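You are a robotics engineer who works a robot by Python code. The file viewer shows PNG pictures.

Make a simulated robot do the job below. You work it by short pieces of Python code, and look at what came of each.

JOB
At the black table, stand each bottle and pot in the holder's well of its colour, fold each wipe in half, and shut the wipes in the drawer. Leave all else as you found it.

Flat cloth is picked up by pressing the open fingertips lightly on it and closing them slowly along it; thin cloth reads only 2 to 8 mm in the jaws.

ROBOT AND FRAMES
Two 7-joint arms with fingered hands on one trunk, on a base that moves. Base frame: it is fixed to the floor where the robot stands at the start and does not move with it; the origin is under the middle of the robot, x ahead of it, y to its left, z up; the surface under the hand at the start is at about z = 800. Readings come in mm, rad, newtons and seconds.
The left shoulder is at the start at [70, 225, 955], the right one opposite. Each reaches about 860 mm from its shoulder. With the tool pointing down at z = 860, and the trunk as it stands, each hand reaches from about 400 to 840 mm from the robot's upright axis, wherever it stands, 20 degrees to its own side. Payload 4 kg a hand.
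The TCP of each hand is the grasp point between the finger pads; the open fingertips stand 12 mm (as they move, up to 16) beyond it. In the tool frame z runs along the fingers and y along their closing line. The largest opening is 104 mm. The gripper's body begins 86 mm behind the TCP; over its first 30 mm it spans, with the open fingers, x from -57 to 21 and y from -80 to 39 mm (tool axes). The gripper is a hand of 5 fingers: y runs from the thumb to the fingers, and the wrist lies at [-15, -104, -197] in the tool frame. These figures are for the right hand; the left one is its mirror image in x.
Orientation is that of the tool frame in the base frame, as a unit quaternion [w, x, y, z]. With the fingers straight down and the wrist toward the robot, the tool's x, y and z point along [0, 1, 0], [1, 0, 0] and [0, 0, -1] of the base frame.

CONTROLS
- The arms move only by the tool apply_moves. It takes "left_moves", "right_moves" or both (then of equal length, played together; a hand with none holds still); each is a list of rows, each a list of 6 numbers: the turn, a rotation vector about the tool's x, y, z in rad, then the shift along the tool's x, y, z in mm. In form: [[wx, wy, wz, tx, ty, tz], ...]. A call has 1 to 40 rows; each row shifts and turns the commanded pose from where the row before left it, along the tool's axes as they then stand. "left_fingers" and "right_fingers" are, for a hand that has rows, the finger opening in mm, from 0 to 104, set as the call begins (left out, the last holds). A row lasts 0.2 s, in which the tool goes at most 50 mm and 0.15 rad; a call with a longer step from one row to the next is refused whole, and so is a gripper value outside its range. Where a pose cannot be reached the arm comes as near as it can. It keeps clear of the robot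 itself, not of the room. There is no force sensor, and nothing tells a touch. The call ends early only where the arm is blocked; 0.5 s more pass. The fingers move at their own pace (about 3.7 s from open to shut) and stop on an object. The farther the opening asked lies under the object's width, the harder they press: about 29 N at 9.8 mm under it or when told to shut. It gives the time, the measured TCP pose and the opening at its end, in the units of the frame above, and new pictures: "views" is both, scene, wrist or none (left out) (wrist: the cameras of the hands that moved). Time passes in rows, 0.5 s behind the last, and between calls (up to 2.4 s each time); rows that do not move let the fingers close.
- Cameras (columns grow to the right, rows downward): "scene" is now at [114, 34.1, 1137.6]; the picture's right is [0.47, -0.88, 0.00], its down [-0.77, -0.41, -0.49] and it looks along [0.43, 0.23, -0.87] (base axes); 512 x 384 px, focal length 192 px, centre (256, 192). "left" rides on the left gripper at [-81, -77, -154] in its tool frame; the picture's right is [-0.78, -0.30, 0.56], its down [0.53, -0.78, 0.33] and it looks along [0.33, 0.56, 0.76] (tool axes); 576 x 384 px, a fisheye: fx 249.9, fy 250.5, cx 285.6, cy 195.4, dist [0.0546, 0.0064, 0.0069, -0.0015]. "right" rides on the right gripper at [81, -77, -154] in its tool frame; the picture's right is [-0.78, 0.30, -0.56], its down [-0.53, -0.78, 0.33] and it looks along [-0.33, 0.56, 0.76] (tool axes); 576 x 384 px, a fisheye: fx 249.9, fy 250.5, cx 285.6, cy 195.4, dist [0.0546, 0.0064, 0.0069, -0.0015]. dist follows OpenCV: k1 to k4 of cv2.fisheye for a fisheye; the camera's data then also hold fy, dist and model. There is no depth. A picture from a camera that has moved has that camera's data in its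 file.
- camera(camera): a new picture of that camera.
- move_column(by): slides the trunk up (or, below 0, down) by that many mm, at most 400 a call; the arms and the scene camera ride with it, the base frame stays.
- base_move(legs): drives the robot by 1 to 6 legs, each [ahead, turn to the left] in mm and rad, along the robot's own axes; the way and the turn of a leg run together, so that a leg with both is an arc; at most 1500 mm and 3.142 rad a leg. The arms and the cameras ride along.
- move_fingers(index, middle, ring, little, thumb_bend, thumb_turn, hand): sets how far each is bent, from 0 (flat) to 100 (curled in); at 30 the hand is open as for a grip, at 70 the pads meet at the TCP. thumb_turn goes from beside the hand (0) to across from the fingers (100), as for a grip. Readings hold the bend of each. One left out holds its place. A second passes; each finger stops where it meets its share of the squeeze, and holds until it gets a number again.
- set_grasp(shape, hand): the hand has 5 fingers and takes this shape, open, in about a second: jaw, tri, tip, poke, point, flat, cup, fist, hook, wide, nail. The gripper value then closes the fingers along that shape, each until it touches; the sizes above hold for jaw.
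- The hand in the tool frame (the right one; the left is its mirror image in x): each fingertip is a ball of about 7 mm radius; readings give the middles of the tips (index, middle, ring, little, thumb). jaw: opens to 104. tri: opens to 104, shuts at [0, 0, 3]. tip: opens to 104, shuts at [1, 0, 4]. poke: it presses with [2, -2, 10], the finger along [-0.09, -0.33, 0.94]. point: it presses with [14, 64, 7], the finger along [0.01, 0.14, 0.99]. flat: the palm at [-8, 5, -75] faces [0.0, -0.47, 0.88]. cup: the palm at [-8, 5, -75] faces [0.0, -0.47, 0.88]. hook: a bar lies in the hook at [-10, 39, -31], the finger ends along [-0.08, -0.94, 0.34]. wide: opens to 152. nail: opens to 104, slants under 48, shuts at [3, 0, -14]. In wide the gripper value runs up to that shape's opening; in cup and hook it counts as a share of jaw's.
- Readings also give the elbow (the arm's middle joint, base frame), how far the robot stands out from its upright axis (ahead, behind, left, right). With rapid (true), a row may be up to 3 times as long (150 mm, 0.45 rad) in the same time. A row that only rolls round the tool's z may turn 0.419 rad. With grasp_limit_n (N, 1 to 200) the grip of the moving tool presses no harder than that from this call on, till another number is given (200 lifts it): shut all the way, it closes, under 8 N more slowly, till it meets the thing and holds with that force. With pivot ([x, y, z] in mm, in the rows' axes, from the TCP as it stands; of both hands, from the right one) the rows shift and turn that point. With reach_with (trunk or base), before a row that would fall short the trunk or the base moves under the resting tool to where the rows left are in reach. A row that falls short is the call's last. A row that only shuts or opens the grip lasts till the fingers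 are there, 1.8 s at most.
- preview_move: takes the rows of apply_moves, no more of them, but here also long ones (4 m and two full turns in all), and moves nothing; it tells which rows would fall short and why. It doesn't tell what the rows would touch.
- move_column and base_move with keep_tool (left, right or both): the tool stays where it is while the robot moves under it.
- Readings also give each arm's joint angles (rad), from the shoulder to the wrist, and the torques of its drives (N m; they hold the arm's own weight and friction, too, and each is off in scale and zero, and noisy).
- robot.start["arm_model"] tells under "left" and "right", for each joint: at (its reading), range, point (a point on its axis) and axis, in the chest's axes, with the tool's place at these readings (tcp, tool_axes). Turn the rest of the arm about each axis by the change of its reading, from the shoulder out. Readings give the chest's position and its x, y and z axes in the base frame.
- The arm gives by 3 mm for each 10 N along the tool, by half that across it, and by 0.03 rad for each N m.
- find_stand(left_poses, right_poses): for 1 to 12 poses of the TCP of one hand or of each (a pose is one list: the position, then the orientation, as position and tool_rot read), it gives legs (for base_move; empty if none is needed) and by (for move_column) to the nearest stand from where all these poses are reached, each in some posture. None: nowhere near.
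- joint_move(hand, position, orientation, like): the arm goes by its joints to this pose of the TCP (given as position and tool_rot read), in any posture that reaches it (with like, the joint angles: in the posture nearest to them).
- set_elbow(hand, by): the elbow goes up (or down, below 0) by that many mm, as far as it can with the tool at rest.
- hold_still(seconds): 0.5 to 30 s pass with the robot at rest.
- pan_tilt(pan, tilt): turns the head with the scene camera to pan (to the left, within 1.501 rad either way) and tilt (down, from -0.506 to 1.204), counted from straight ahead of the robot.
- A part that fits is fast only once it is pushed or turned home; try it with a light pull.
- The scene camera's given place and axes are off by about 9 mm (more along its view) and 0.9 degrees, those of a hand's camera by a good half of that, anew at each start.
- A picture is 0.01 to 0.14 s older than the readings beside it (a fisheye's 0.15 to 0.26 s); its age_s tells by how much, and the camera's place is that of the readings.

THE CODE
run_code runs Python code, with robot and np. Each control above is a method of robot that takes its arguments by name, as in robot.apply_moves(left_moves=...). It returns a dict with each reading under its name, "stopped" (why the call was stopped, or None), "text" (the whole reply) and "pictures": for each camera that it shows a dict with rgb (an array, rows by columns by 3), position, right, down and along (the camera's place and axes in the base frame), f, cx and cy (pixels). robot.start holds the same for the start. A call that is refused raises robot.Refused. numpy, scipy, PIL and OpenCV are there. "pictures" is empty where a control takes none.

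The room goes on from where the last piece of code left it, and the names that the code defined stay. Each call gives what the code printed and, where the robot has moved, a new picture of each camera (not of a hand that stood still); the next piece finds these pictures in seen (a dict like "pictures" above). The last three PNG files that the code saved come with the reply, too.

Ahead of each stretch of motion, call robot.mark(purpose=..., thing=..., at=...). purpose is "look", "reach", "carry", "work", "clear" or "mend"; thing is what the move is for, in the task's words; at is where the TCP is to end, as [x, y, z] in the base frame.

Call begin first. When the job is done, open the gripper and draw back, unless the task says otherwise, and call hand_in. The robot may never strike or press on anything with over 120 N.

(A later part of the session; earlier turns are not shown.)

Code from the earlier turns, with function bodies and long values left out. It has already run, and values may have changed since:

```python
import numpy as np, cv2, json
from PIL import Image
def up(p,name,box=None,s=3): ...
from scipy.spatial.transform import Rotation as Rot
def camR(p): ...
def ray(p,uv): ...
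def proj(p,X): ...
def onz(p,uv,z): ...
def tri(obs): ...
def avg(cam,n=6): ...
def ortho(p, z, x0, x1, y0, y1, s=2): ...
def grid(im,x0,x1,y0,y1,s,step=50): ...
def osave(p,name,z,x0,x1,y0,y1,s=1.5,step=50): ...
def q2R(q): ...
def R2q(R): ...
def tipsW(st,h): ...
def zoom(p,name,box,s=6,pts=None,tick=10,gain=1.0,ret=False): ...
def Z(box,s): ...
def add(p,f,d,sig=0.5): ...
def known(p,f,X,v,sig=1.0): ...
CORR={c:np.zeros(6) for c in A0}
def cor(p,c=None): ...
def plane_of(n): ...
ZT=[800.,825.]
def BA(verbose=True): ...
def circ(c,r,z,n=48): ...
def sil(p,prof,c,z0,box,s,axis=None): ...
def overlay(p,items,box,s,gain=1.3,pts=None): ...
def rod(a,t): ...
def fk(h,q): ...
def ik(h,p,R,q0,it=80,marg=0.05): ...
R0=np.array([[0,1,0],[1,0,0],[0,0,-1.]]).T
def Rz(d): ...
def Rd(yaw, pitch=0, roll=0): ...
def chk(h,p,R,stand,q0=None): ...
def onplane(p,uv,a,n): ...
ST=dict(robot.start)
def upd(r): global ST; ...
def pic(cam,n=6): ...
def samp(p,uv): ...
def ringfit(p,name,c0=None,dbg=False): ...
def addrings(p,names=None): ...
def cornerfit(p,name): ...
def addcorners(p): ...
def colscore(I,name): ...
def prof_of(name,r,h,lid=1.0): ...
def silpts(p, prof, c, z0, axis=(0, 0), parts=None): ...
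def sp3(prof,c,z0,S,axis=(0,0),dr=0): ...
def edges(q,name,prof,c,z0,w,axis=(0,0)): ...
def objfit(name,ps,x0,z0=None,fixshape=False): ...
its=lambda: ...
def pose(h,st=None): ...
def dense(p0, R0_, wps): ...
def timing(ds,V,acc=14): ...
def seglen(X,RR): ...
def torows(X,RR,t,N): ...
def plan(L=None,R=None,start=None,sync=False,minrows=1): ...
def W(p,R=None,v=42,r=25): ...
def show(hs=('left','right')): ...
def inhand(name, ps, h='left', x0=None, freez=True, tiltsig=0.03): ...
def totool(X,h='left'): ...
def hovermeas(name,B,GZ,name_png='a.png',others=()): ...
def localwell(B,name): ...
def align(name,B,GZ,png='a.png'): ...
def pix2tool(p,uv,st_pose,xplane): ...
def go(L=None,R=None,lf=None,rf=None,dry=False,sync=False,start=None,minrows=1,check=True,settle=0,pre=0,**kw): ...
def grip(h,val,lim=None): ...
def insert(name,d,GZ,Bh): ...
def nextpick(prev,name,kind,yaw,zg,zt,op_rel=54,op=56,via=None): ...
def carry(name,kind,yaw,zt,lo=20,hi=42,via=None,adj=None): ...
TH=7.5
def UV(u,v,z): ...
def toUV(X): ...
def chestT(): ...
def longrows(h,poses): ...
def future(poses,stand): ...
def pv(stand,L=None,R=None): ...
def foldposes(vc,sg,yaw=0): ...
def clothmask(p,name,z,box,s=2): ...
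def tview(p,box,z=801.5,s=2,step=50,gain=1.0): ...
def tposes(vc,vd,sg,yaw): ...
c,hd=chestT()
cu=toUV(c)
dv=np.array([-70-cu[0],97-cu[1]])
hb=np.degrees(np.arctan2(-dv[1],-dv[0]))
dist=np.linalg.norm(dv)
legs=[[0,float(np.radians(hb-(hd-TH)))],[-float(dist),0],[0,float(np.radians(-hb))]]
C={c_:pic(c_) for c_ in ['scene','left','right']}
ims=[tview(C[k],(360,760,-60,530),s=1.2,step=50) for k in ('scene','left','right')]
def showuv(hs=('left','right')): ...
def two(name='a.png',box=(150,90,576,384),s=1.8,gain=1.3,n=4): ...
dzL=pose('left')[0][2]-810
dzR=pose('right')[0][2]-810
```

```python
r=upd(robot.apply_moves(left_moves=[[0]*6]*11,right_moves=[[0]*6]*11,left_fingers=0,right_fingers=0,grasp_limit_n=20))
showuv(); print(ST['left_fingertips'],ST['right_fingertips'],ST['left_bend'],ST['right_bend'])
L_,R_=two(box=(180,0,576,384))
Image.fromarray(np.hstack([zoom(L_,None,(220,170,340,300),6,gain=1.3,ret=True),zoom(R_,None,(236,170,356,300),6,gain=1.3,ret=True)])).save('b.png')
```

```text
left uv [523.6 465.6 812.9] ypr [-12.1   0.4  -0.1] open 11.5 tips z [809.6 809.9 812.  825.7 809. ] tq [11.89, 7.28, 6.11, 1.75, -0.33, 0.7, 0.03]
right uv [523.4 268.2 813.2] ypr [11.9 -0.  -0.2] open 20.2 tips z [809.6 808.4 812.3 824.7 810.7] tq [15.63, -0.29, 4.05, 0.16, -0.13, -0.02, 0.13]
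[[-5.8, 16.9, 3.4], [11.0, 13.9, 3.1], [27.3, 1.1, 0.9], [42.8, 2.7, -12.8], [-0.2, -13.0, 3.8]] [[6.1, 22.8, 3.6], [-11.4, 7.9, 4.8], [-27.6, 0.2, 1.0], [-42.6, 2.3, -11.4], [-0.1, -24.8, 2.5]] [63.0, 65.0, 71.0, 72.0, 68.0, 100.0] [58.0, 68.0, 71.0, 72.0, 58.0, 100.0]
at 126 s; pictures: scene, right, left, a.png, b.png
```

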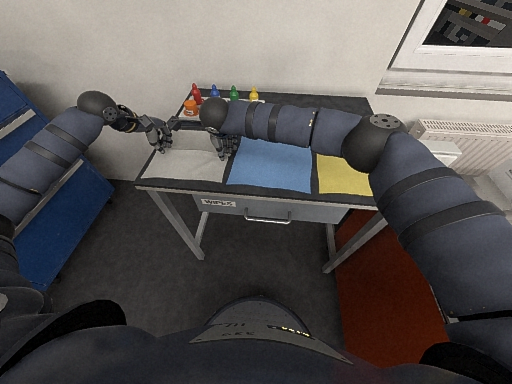

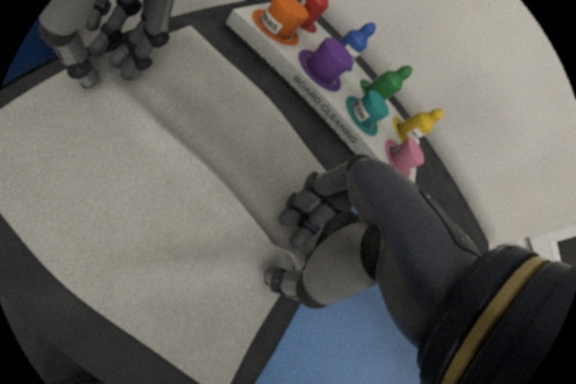

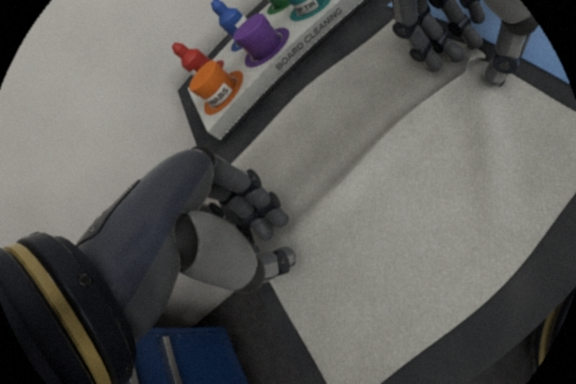

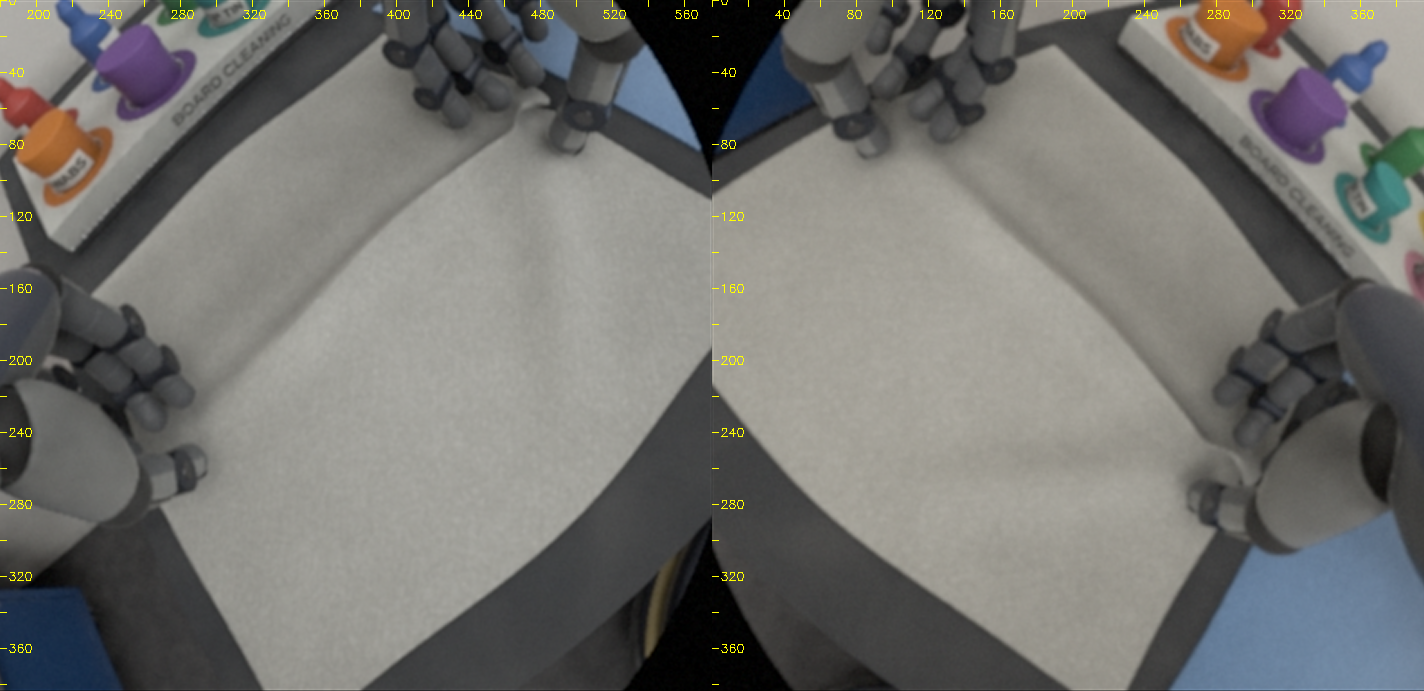

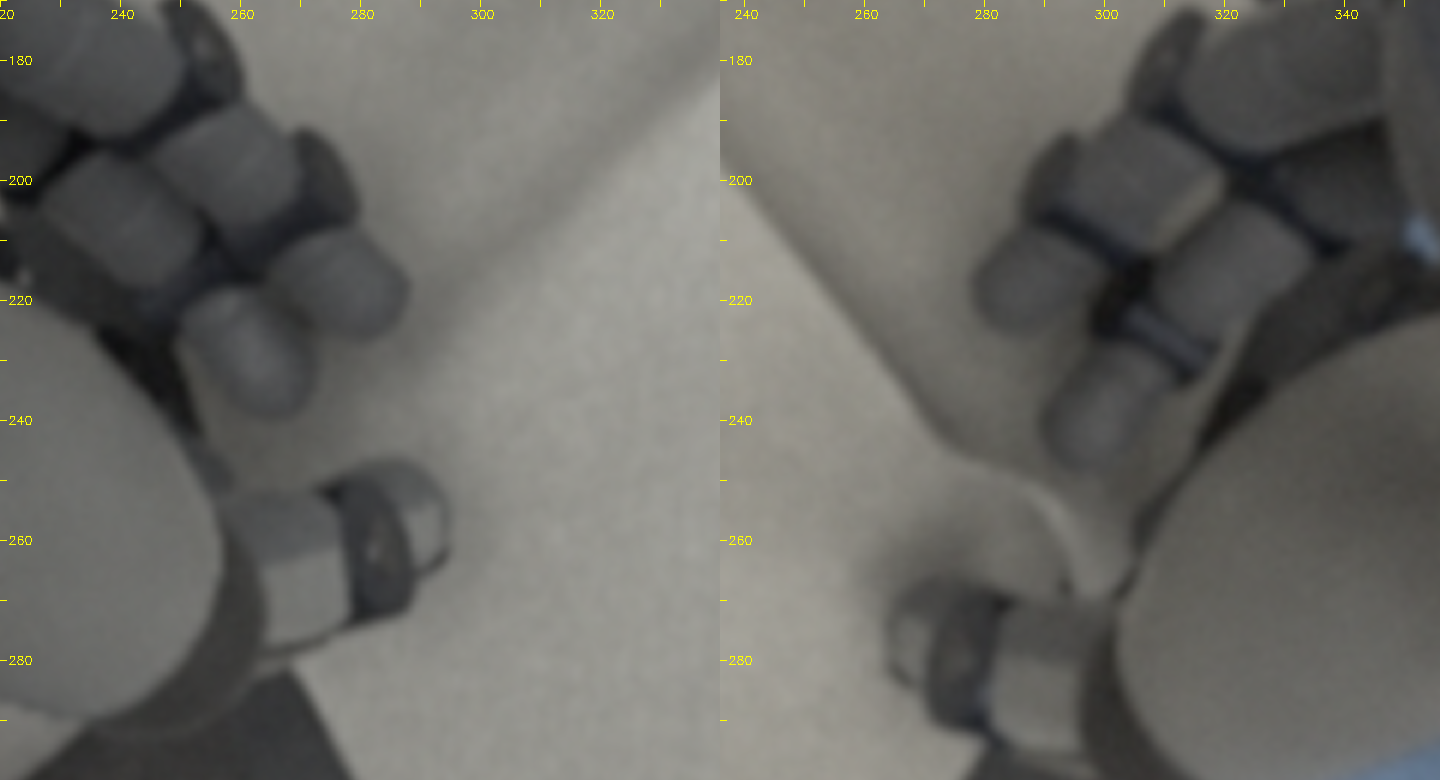

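```python
r=upd(robot.apply_moves(left_moves=[[0]*6]*4,right_moves=[[0]*6]*4,left_fingers=0,right_fingers=0))
showuv(); print(ST['left_fingertips'],ST['right_fingertips'],ST['left_bend'],ST['right_bend'])
L_=pic('left'); R_=pic('right')
Image.fromarray(np.hstack([zoom(L_,None,(220,170,340,300),6,gain=1.3,ret=True),zoom(R_,None,(236,170,356,300),6,gain=1.3,ret=True)])).save('b.png')
Image.fromarray(np.hstack([tview(p,(370,680,210,520),s=2.3,step=25,gain=1.2) for p in (L_,R_)])).save('a.png')
```

```text
left uv [524.7 465.1 813.1] ypr [-12.1   0.5   0. ] open 0.0 tips z [807.8 808.8 813.2 825.4 810.2] tq [10.73, 6.82, 5.41, 1.37, -0.18, -0.16, -0.09]
right uv [524.6 267.2 813.5] ypr [11.9  0.1 -0.2] open 5.2 tips z [810.5 808.5 813.2 825.6 813. ] tq [14.92, -0.59, 4.04, 1.18, 0.34, 0.0, 0.08]
[[-5.8, 9.8, 5.4], [11.2, 5.9, 4.4], [27.1, 1.1, -0.1], [42.2, 5.5, -12.2], [0.1, -2.2, 2.9]] [[6.6, 12.2, 3.0], [-11.0, 3.6, 5.0], [-27.6, 4.3, 0.4], [-42.9, 6.0, -11.9], [1.8, -6.2, 0.5]] [67.0, 70.0, 72.0, 71.0, 70.0, 100.0] [67.0, 71.0, 71.0, 71.0, 67.0, 100.0]
at 128 s; pictures: scene, right, left, b.png, a.png
```

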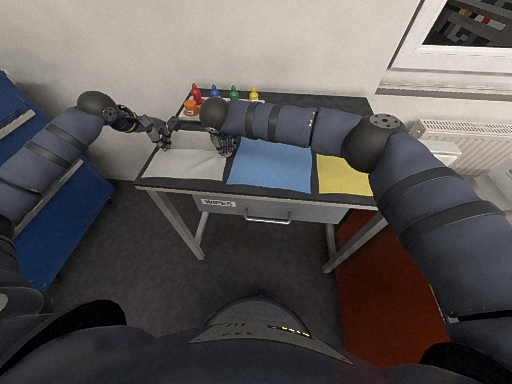

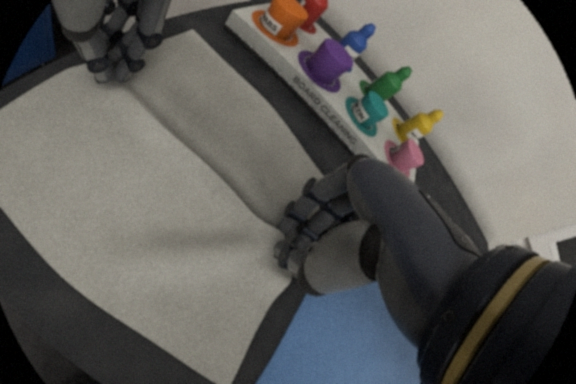

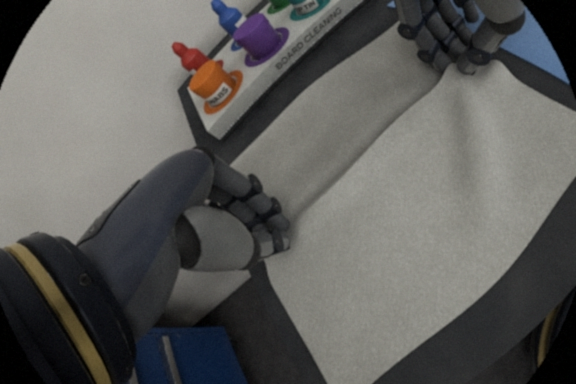

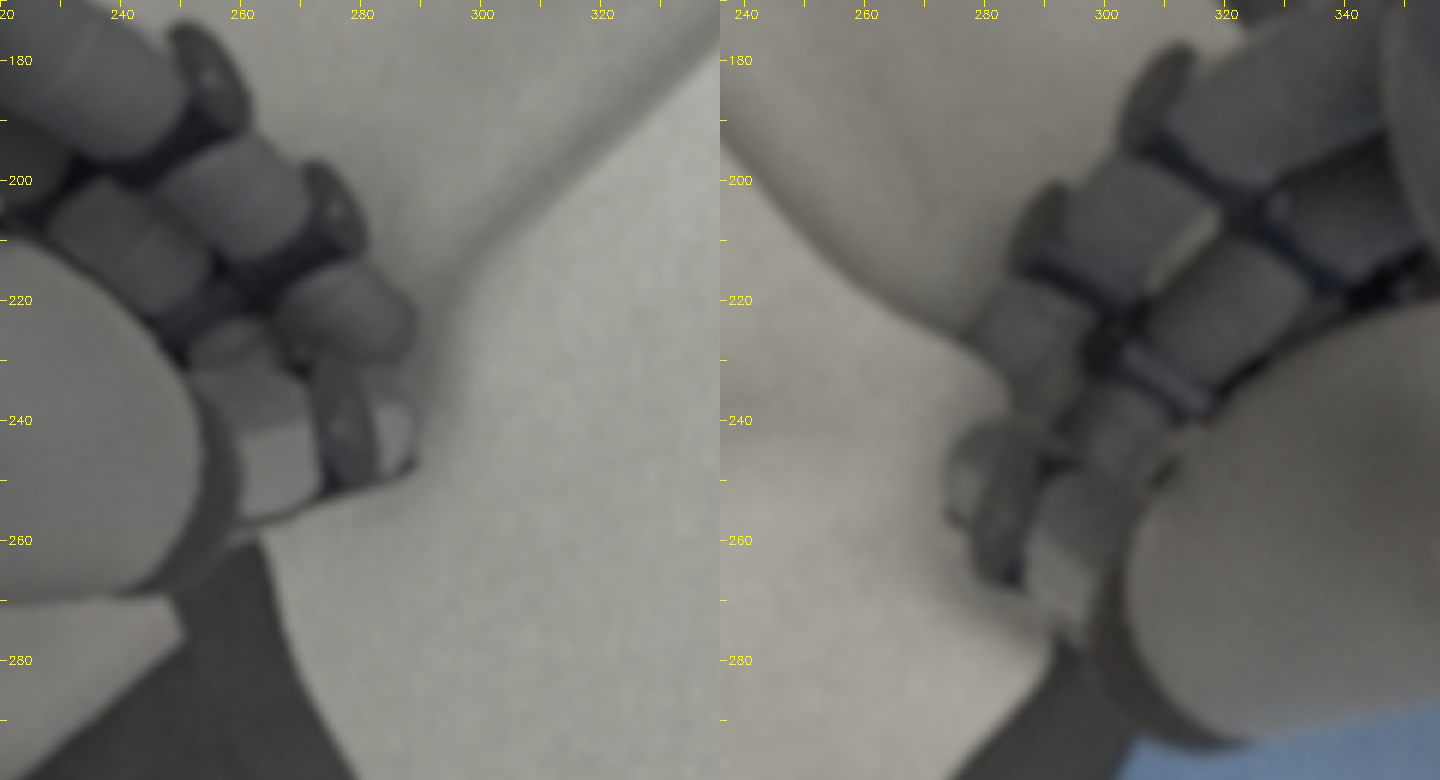

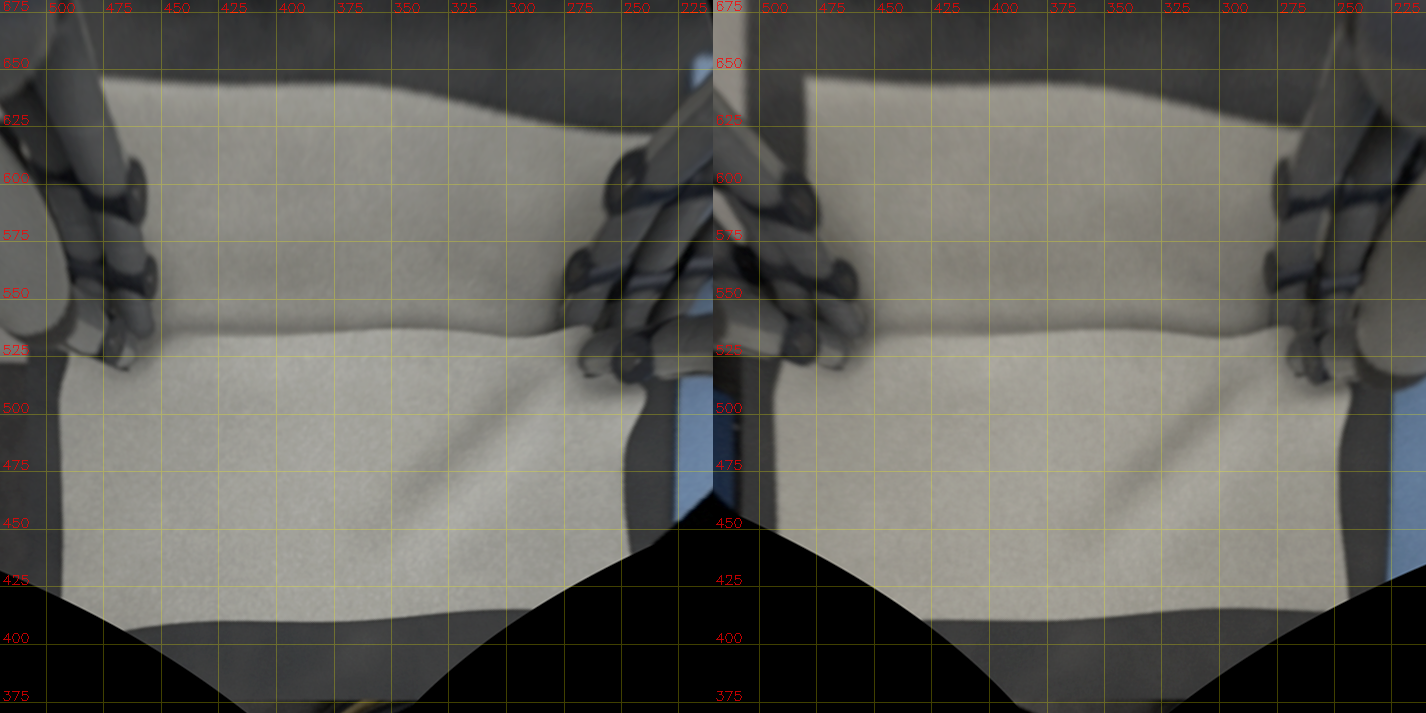

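```python
robot.mark(purpose='mend',thing='white wipe',at=UV(526,464,822).tolist())
r=upd(robot.apply_moves(left_moves=[[0,0,0,0,0,-8],[0,0,0,-1.5,1,-6]]+[[0]*6]*8,left_fingers=64))
showuv(); print(ST['left_fingertips'])
L_=pic('left'); R_=pic('right')
Image.fromarray(np.hstack([zoom(L_,None,(220,150,380,320),4.5,gain=1.3,ret=True),zoom(R_,None,(20,0,180,170),4.5,gain=1.3,ret=True)])).save('b.png')
Image.fromarray(np.hstack([tview(p,(370,680,210,520),s=2.3,step=25,gain=1.2) for p in (L_,R_)])).save('a.png')
```

```text
left uv [524.4 463.8 824.8] ypr [-12.1   0.3   0. ] open 63.0 tips z [821.7 820.9 824.4 836.  822.1] tq [13.28, 7.1, 7.5, 2.15, -0.23, 0.85, 0.04]
right uv [524.9 266.6 813.7] ypr [11.8  0.1 -0.3] open 4.0 tips z [810.7 809.  812.8 827.1 812.4] tq [14.85, -1.88, 4.49, 0.99, 0.32, -0.57, 0.27]
[[-5.1, 39.0, 3.3], [11.1, 38.9, 4.1], [28.6, 38.7, 0.6], [41.5, 37.5, -11.0], [0.1, -40.9, 2.5]]
at 130 s; pictures: scene, left, b.png, a.png
```

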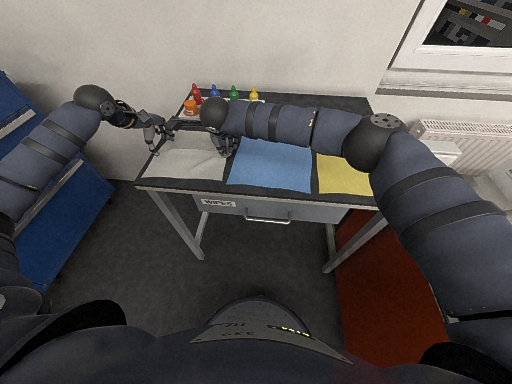

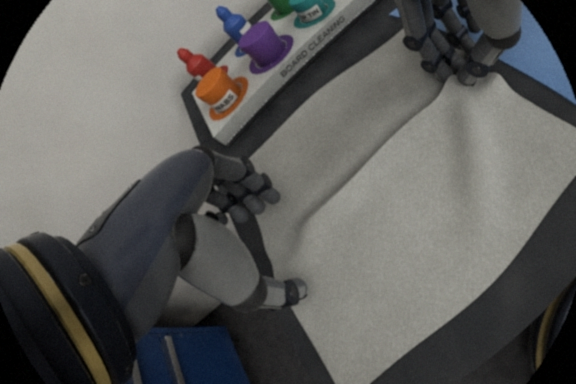

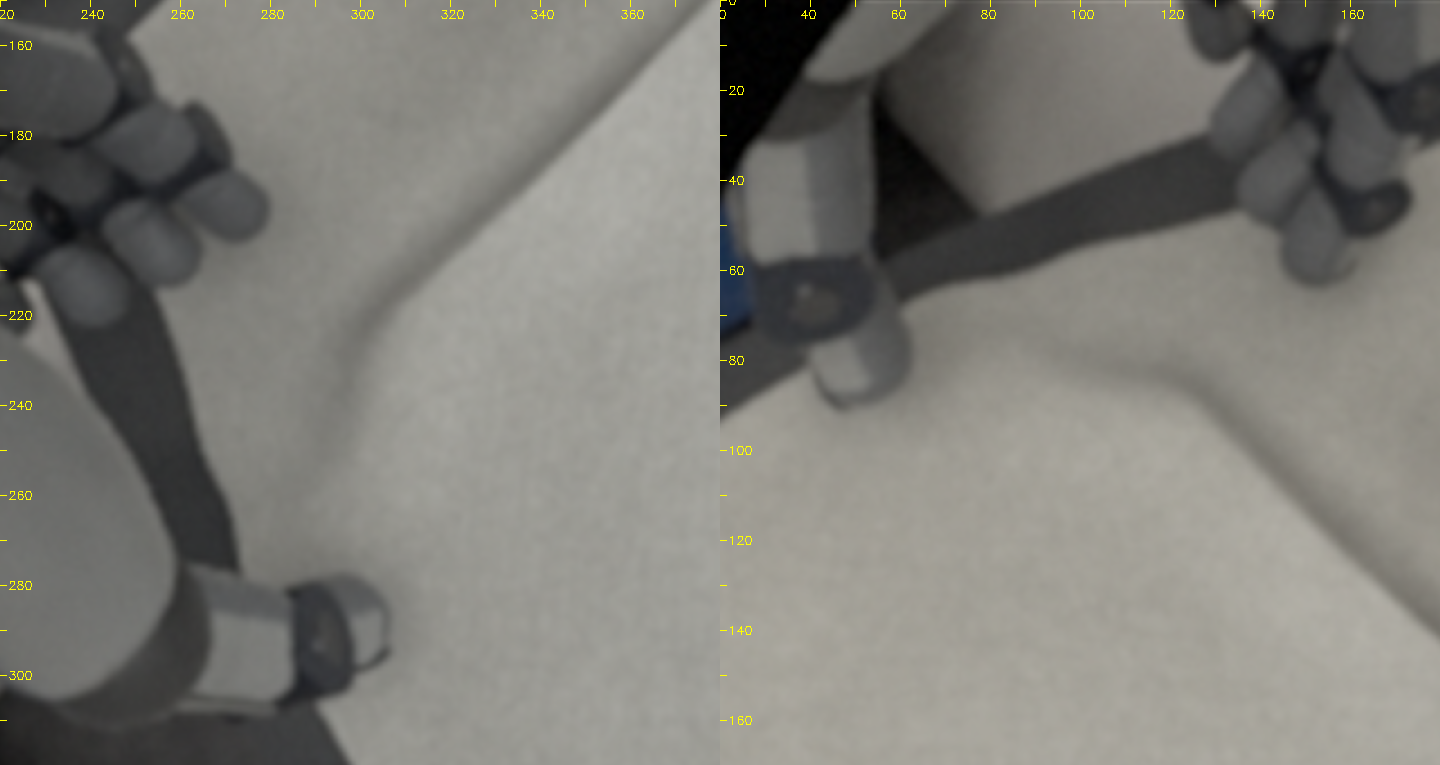

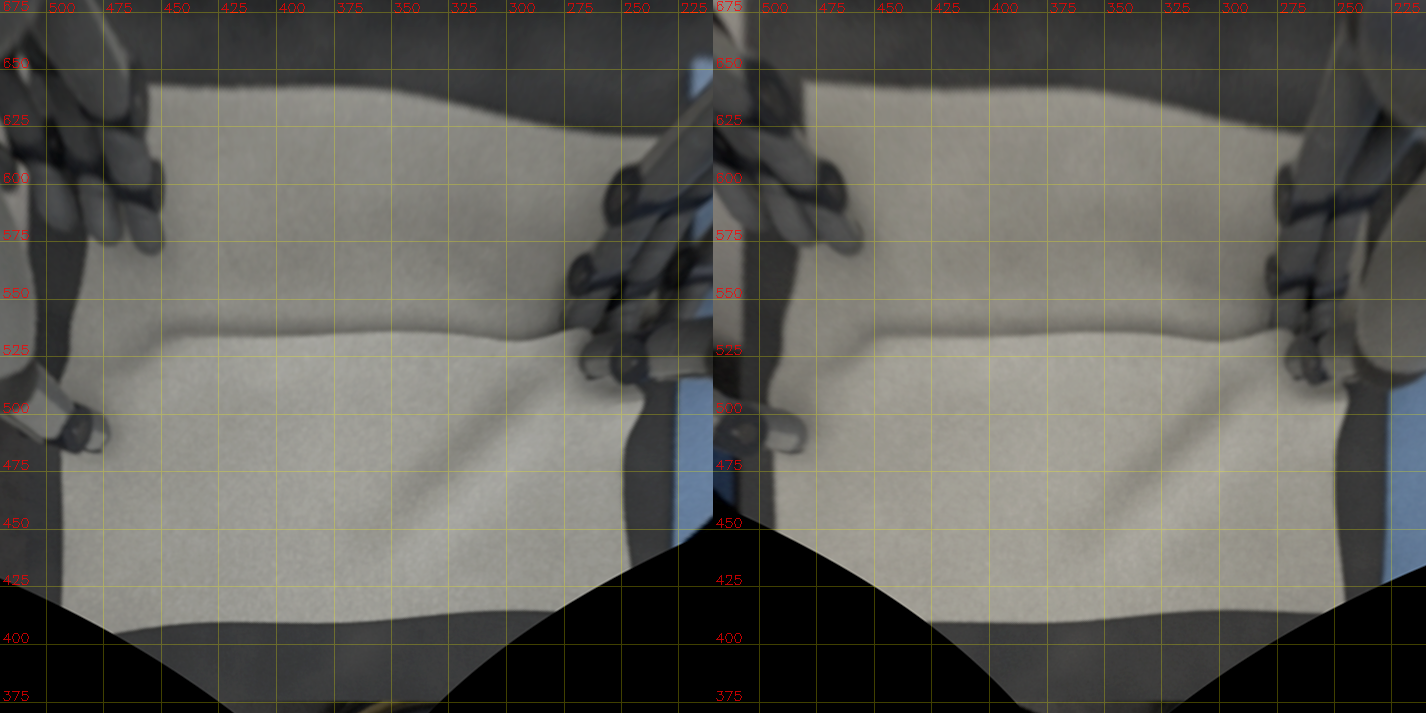

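```python
robot.mark(purpose='mend',thing='white wipe',at=UV(526,452,812).tolist())
go(L=[W(UV(526,452,823),Rd(TH-14),v=8,r=3),W(UV(526,452,809.5),Rd(TH-14),v=6)],lf=82,settle=1)
showuv(['left'])
r=upd(robot.apply_moves(left_moves=[[0]*6]*18,left_fingers=0,grasp_limit_n=25))
showuv(); print(ST['left_fingertips'],ST['left_bend'])
L_=pic('left'); R_=pic('right')
Image.fromarray(np.hstack([zoom(L_,None,(220,150,380,320),4.5,gain=1.3,ret=True),zoom(R_,None,(20,0,180,170),4.5,gain=1.3,ret=True)])).save('b.png')
Image.fromarray(np.hstack([tview(p,(370,680,210,520),s=2.3,step=25,gain=1.2) for p in (L_,R_)])).save('a.png')
```

```text
left [463.  516.5 812. ] yaw/pitch/roll [-6.5  0.2 -0.1] open 80.5 elbow [65.0, 609.0, 938.0] q [0.8, 1.02, -0.65, 1.65, 1.1, -1.18, 0.18]
t 131.1 base [-84.1, 86.6, 0.13] chest z 1054.7
left uv [526.5 451.6 812. ] ypr [-14.    0.2  -0.1] open 80.5 tips z [807.2 809.1 811.8 827.  809.5] tq [11.05, 6.87, 6.16, 1.88, -0.27, 0.62, 0.04]
left uv [525.6 451.9 812.1] ypr [-13.8  -0.    0.2] open 20.0 tips z [809.  809.  812.4 823.8 809.7] tq [11.96, 6.59, 5.75, 1.74, -0.29, 0.48, -0.01]
right uv [524.5 266.5 813.9] ypr [11.8  0.2 -0.3] open 4.0 tips z [810.9 809.1 812.9 827.2 813.5] tq [14.58, -1.85, 4.42, 1.14, 0.3, -0.51, 0.21]
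[[-5.2, 10.8, 3.1], [11.2, 19.2, 3.1], [26.7, 8.5, -0.2], [43.5, 36.6, -11.6], [-0.7, -17.3, 2.4]] [68.0, 62.0, 70.0, 49.0, 62.0, 100.0]
at 136 s; pictures: scene, left, b.png, a.png
```

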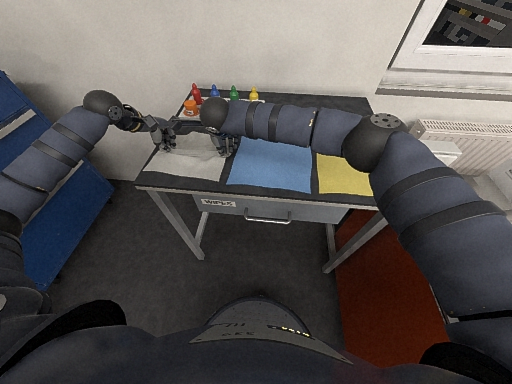

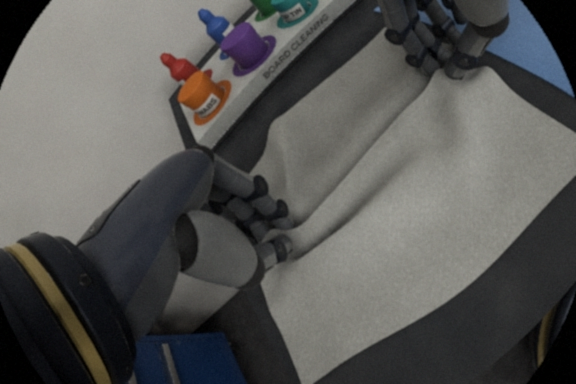

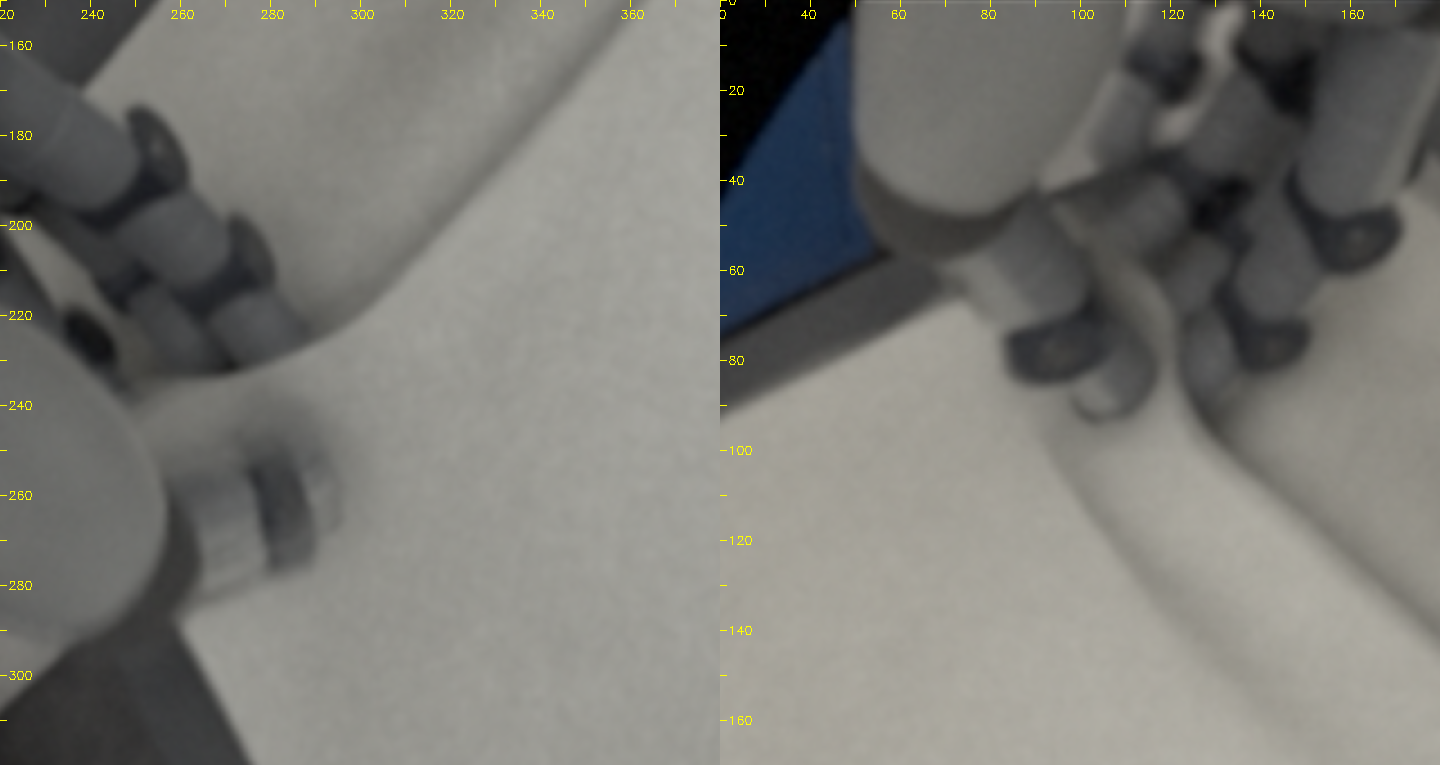

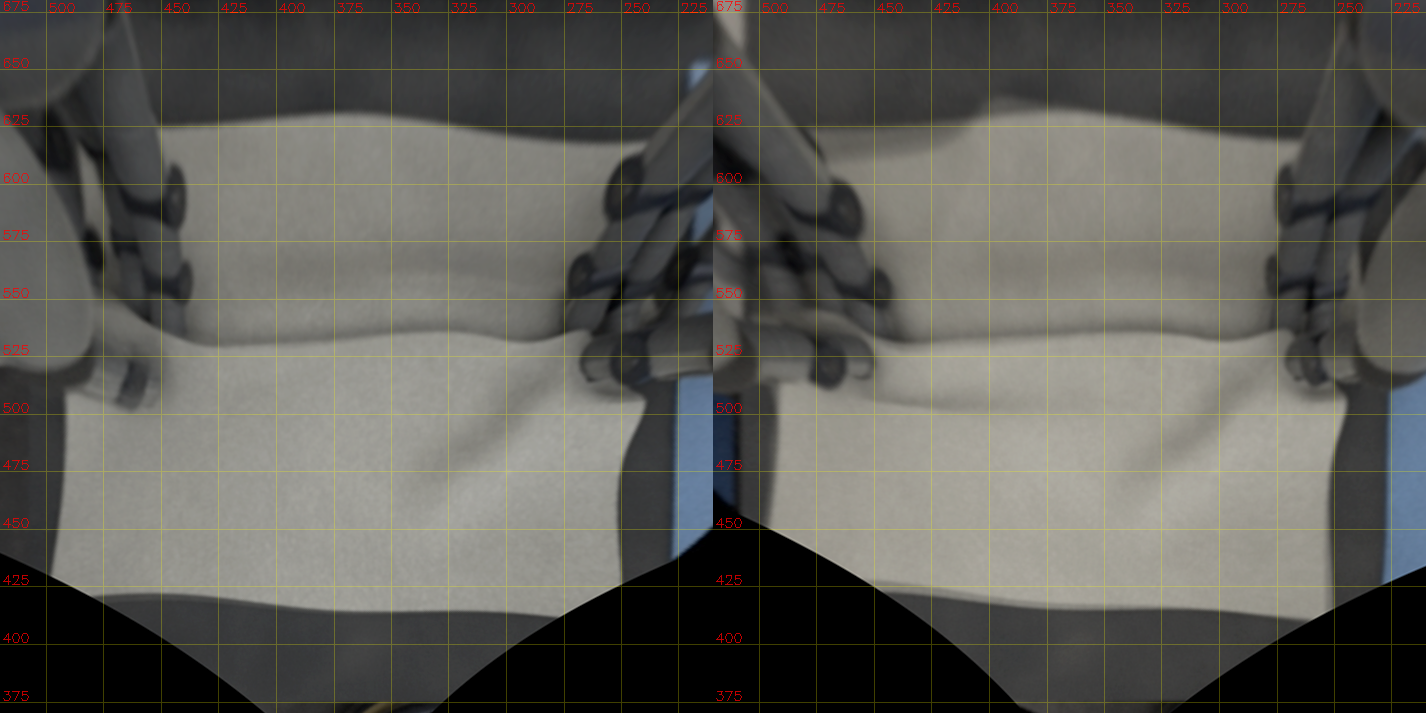

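```python
r=upd(robot.hold_still(seconds=0.5)); showuv(); print(ST['left_fingertips'],ST['left_bend'],ST['time_s'])
L_=pic('left',3); R_=pic('right',3)
Image.fromarray(np.hstack([zoom(L_,None,(220,150,380,320),4.5,gain=1.3,ret=True),zoom(R_,None,(20,0,180,170),4.5,gain=1.3,ret=True)])).save('b.png')
Image.fromarray(np.hstack([tview(p,(370,680,210,520),s=2.3,step=25,gain=1.2) for p in (L_,R_)])).save('a.png')
```

```text
left uv [526.  451.6 812.6] ypr [-13.8  -0.    0.2] open 2.9 tips z [808.2 810.6 812.7 824.8 813.1] tq [10.53, 6.24, 5.14, 1.8, 0.04, 0.04, -0.12]
right uv [524.5 266.6 813.8] ypr [11.8  0.2 -0.3] open 4.0 tips z [810.8 809.  812.8 827.1 813.4] tq [14.66, -1.69, 4.42, 1.5, 0.4, -0.34, 0.21]
[[-6.7, 5.5, 4.4], [11.1, 7.1, 2.0], [28.3, 1.7, 0.0], [43.1, 4.9, -12.1], [-0.4, -3.9, -0.5]] [70.0, 71.0, 71.0, 71.0, 68.0, 100.0] 136.9
at 137 s; pictures: scene, left, b.png, a.png
```

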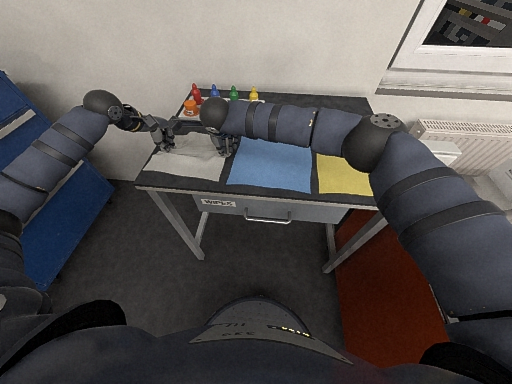

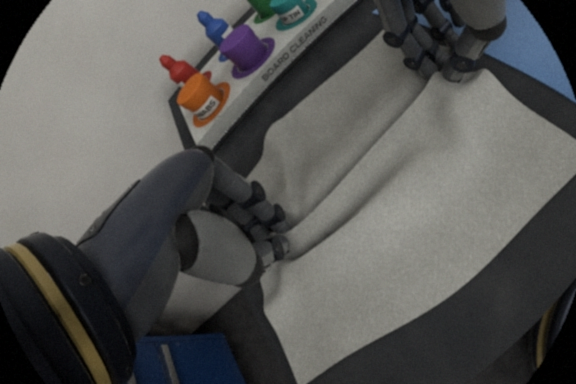

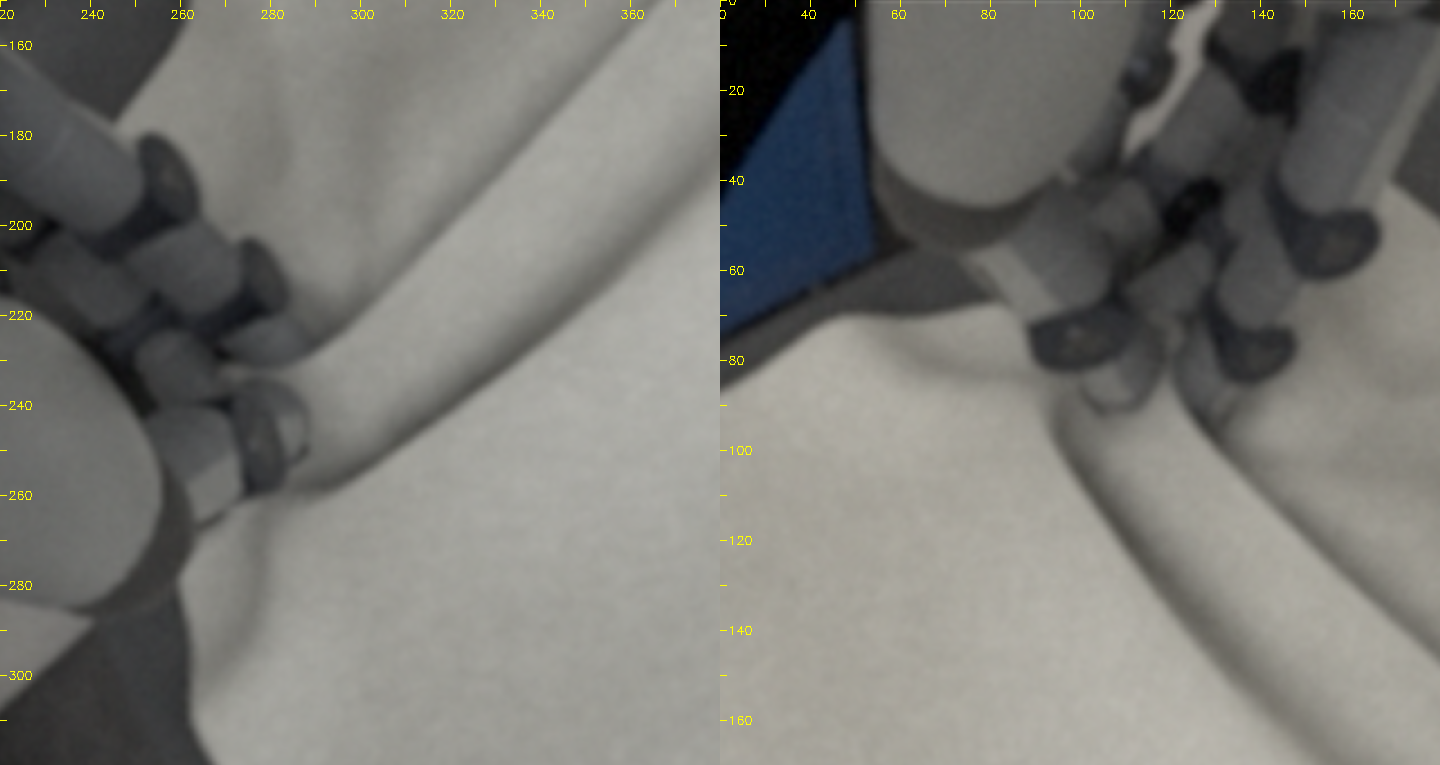

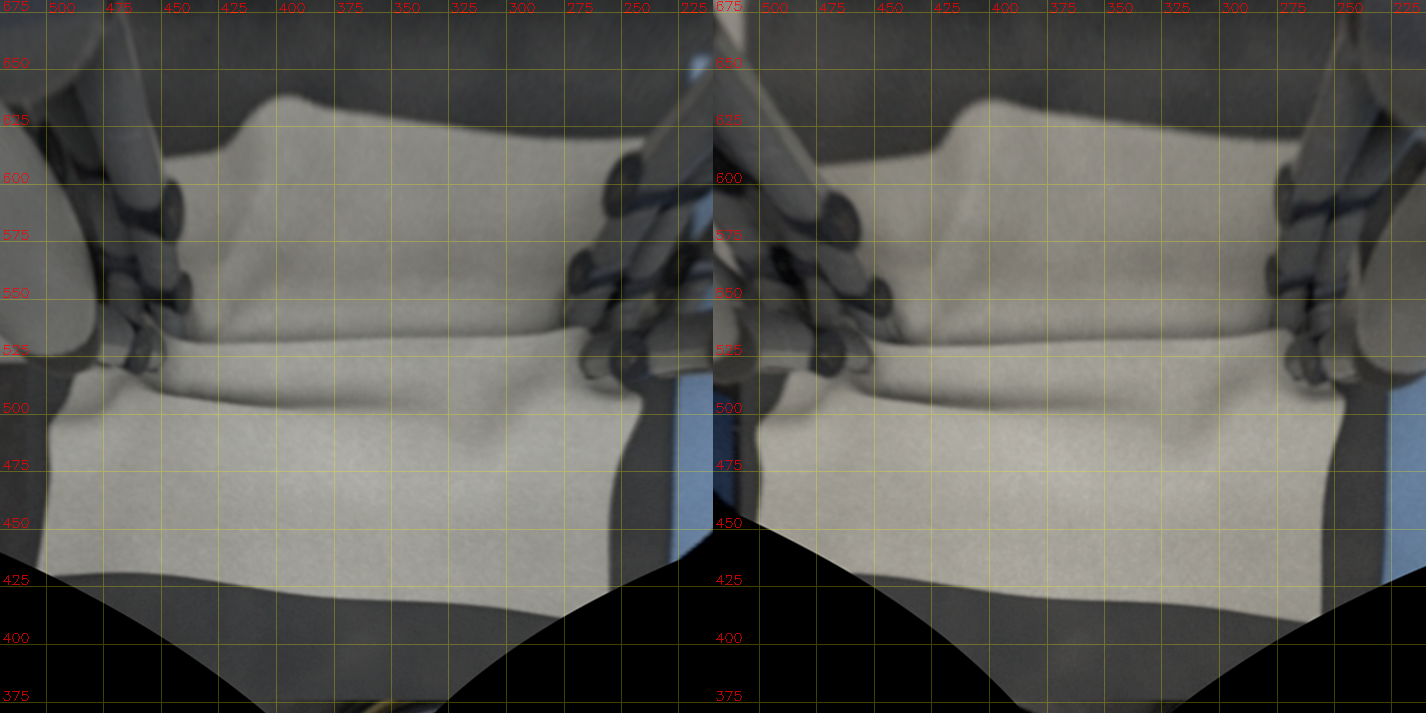

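```python
robot.mark(purpose='work',thing='white wipe',at=UV(558,452,938).tolist())
go(L=[W(UV(526,451.6,850),Rd(TH-14),v=16),W(UV(535,451.6,910),Rd(TH-14),v=22),W(UV(558,451.6,938),Rd(TH-14),v=20)],
   R=[W(UV(525,266.6,850),Rd(TH+12),v=16),W(UV(535,266.6,910),Rd(TH+12),v=22),W(UV(558,266.6,938),Rd(TH+12),v=20)],sync=True,settle=2)
showuv(); print(ST['left_fingertips'],ST['right_fingertips'])
L_,R_=two(box=(180,0,576,384),n=2)
Bs=pic('scene',3); zoom(Bs,'b.png',(100,70,280,210),7,None,tick=20,gain=1.2)
```

```text
left [495.3 521.5 934.2] yaw/pitch/roll [-6.3 -0.3  0.1] open 0.0 elbow [127.0, 593.0, 980.0] q [1.14, 0.89, -0.64, 1.49, 1.13, -1.47, 0.11]
right [517.8 338.2 935.2] yaw/pitch/roll [19.5  0.1  0.3] open 1.1 elbow [320.0, -2.0, 1098.0] q [1.7, -0.2, -1.5, 0.95, -2.03, 1.3, -2.14]
t 139.7 base [-84.1, 86.6, 0.13] chest z 1056.5
left uv [559.1 452.4 934.2] ypr [-13.8  -0.3   0.1] open 0.0 tips z [929.3 931.3 934.2 945.7 932.1] tq [15.3, 4.17, 6.78, 2.46, -0.28, 0.94, 0.06]
right uv [557.5 267.7 935.2] ypr [12.   0.1  0.3] open 1.1 tips z [932.1 933.5 934.3 946.7 934.9] tq [18.65, 1.9, 4.59, 0.32, -0.66, -0.45, 0.19]
[[-6.0, 5.7, 4.9], [12.0, 4.6, 2.9], [28.2, -0.3, 0.1], [41.7, 1.3, -11.4], [1.0, -5.6, 2.1]] [[5.5, 13.3, 3.1], [-11.6, -7.5, 1.6], [-27.0, -0.5, 0.7], [-42.1, 2.3, -11.7], [2.6, 0.5, 0.3]]
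at 141 s; pictures: scene, right, left, a.png, b.png
```

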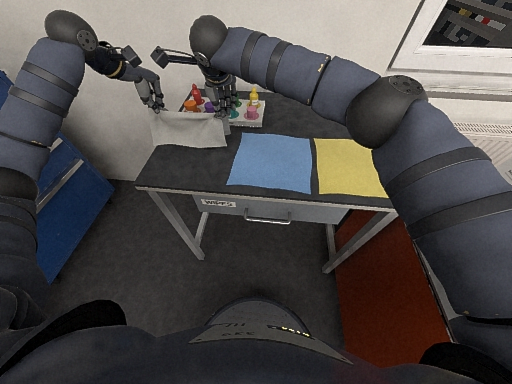

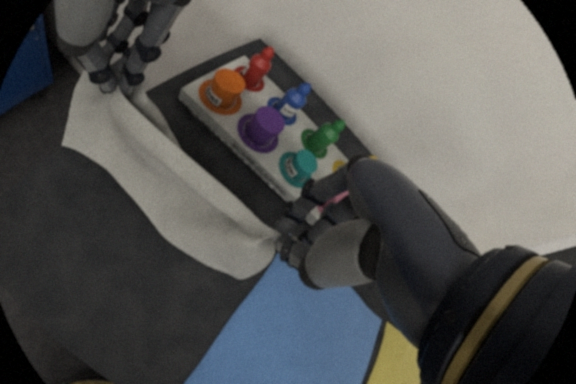

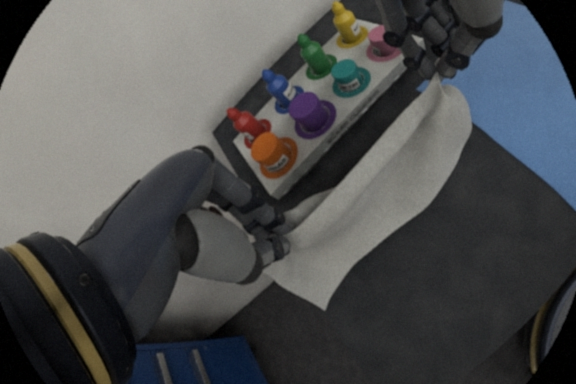

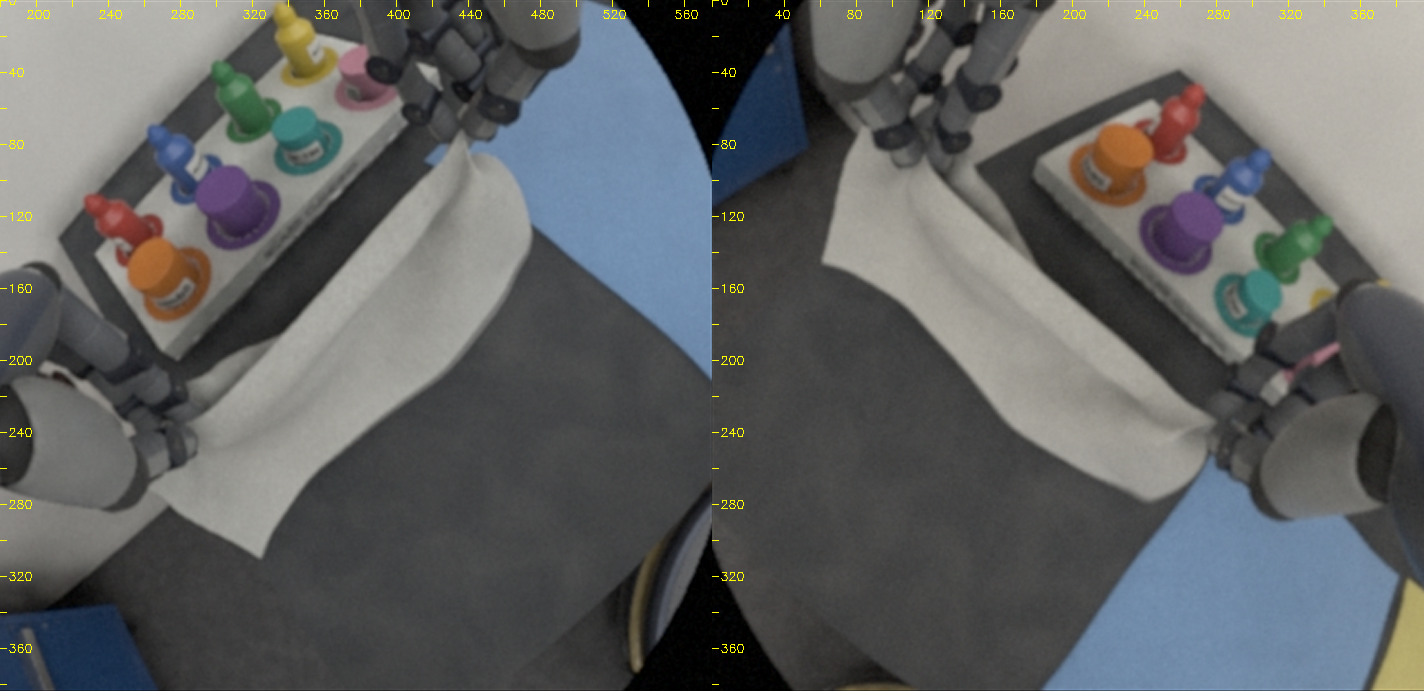

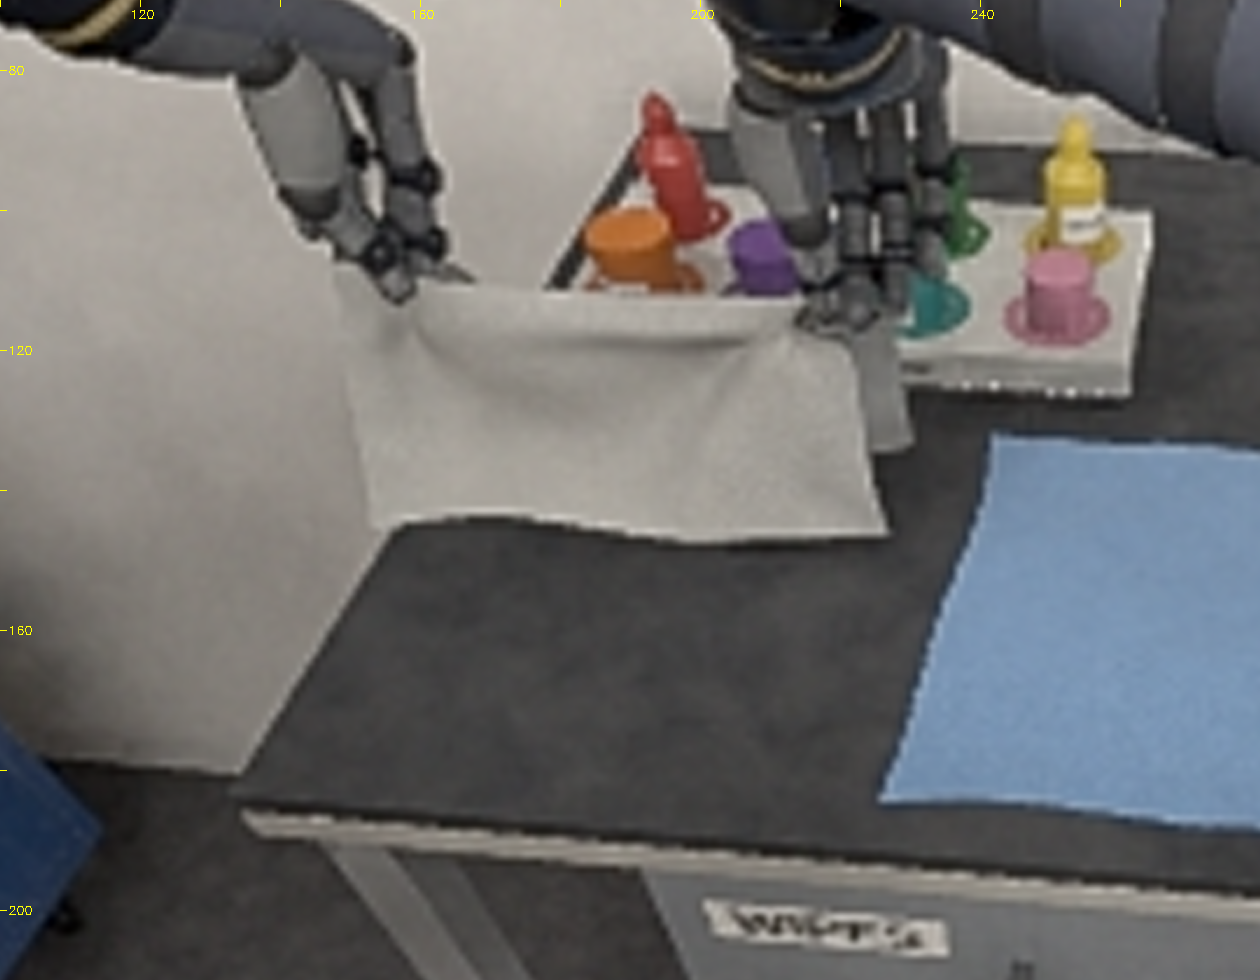

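```python
X,e=tri([(cor(L_),(325.6,309.4)),(cor(R_),(61,145.6)),(cor(Bs),(153,145.4))]); print('near left',toUV(X),e)
for nm,uv in (('NR',(226.9,146.1)),('FR',(230.4,133.1))):
    print(nm,[toUV(onz(cor(Bs),uv,z)).round() for z in (805,815,825,835)])
print('NR in left',[toUV(onz(cor(L_),(474,130),z)).round() for z in (805,815,825,835)])
X,e=tri([(cor(L_),(420,212)),(cor(R_),(168,238)),(cor(Bs),(197,147.3))]); print('near mid',toUV(X),e)
```

```text
near left [517.2 494.2 827.5] [array([0. , 0.8]), array([ 0.4, -0.2]), array([ 0.2, -0. ])]
NR [array([566., 259., 805.]), array([554., 256., 815.]), array([543., 252., 825.]), array([531., 249., 835.])]
FR [array([639., 260., 805.]), array([626., 257., 815.]), array([612., 253., 825.]), array([599., 250., 835.])]
NR in left [array([551., 230., 805.]), array([548., 235., 815.]), array([545., 241., 825.]), array([542., 247., 835.])]
near mid [529.1 346.8 823.1] [array([ 2.6, -2.8]), array([-5.8, -3.7]), array([ 1.1, -0.1])]
at 141 s; pictures: none, as the robot has not moved
```

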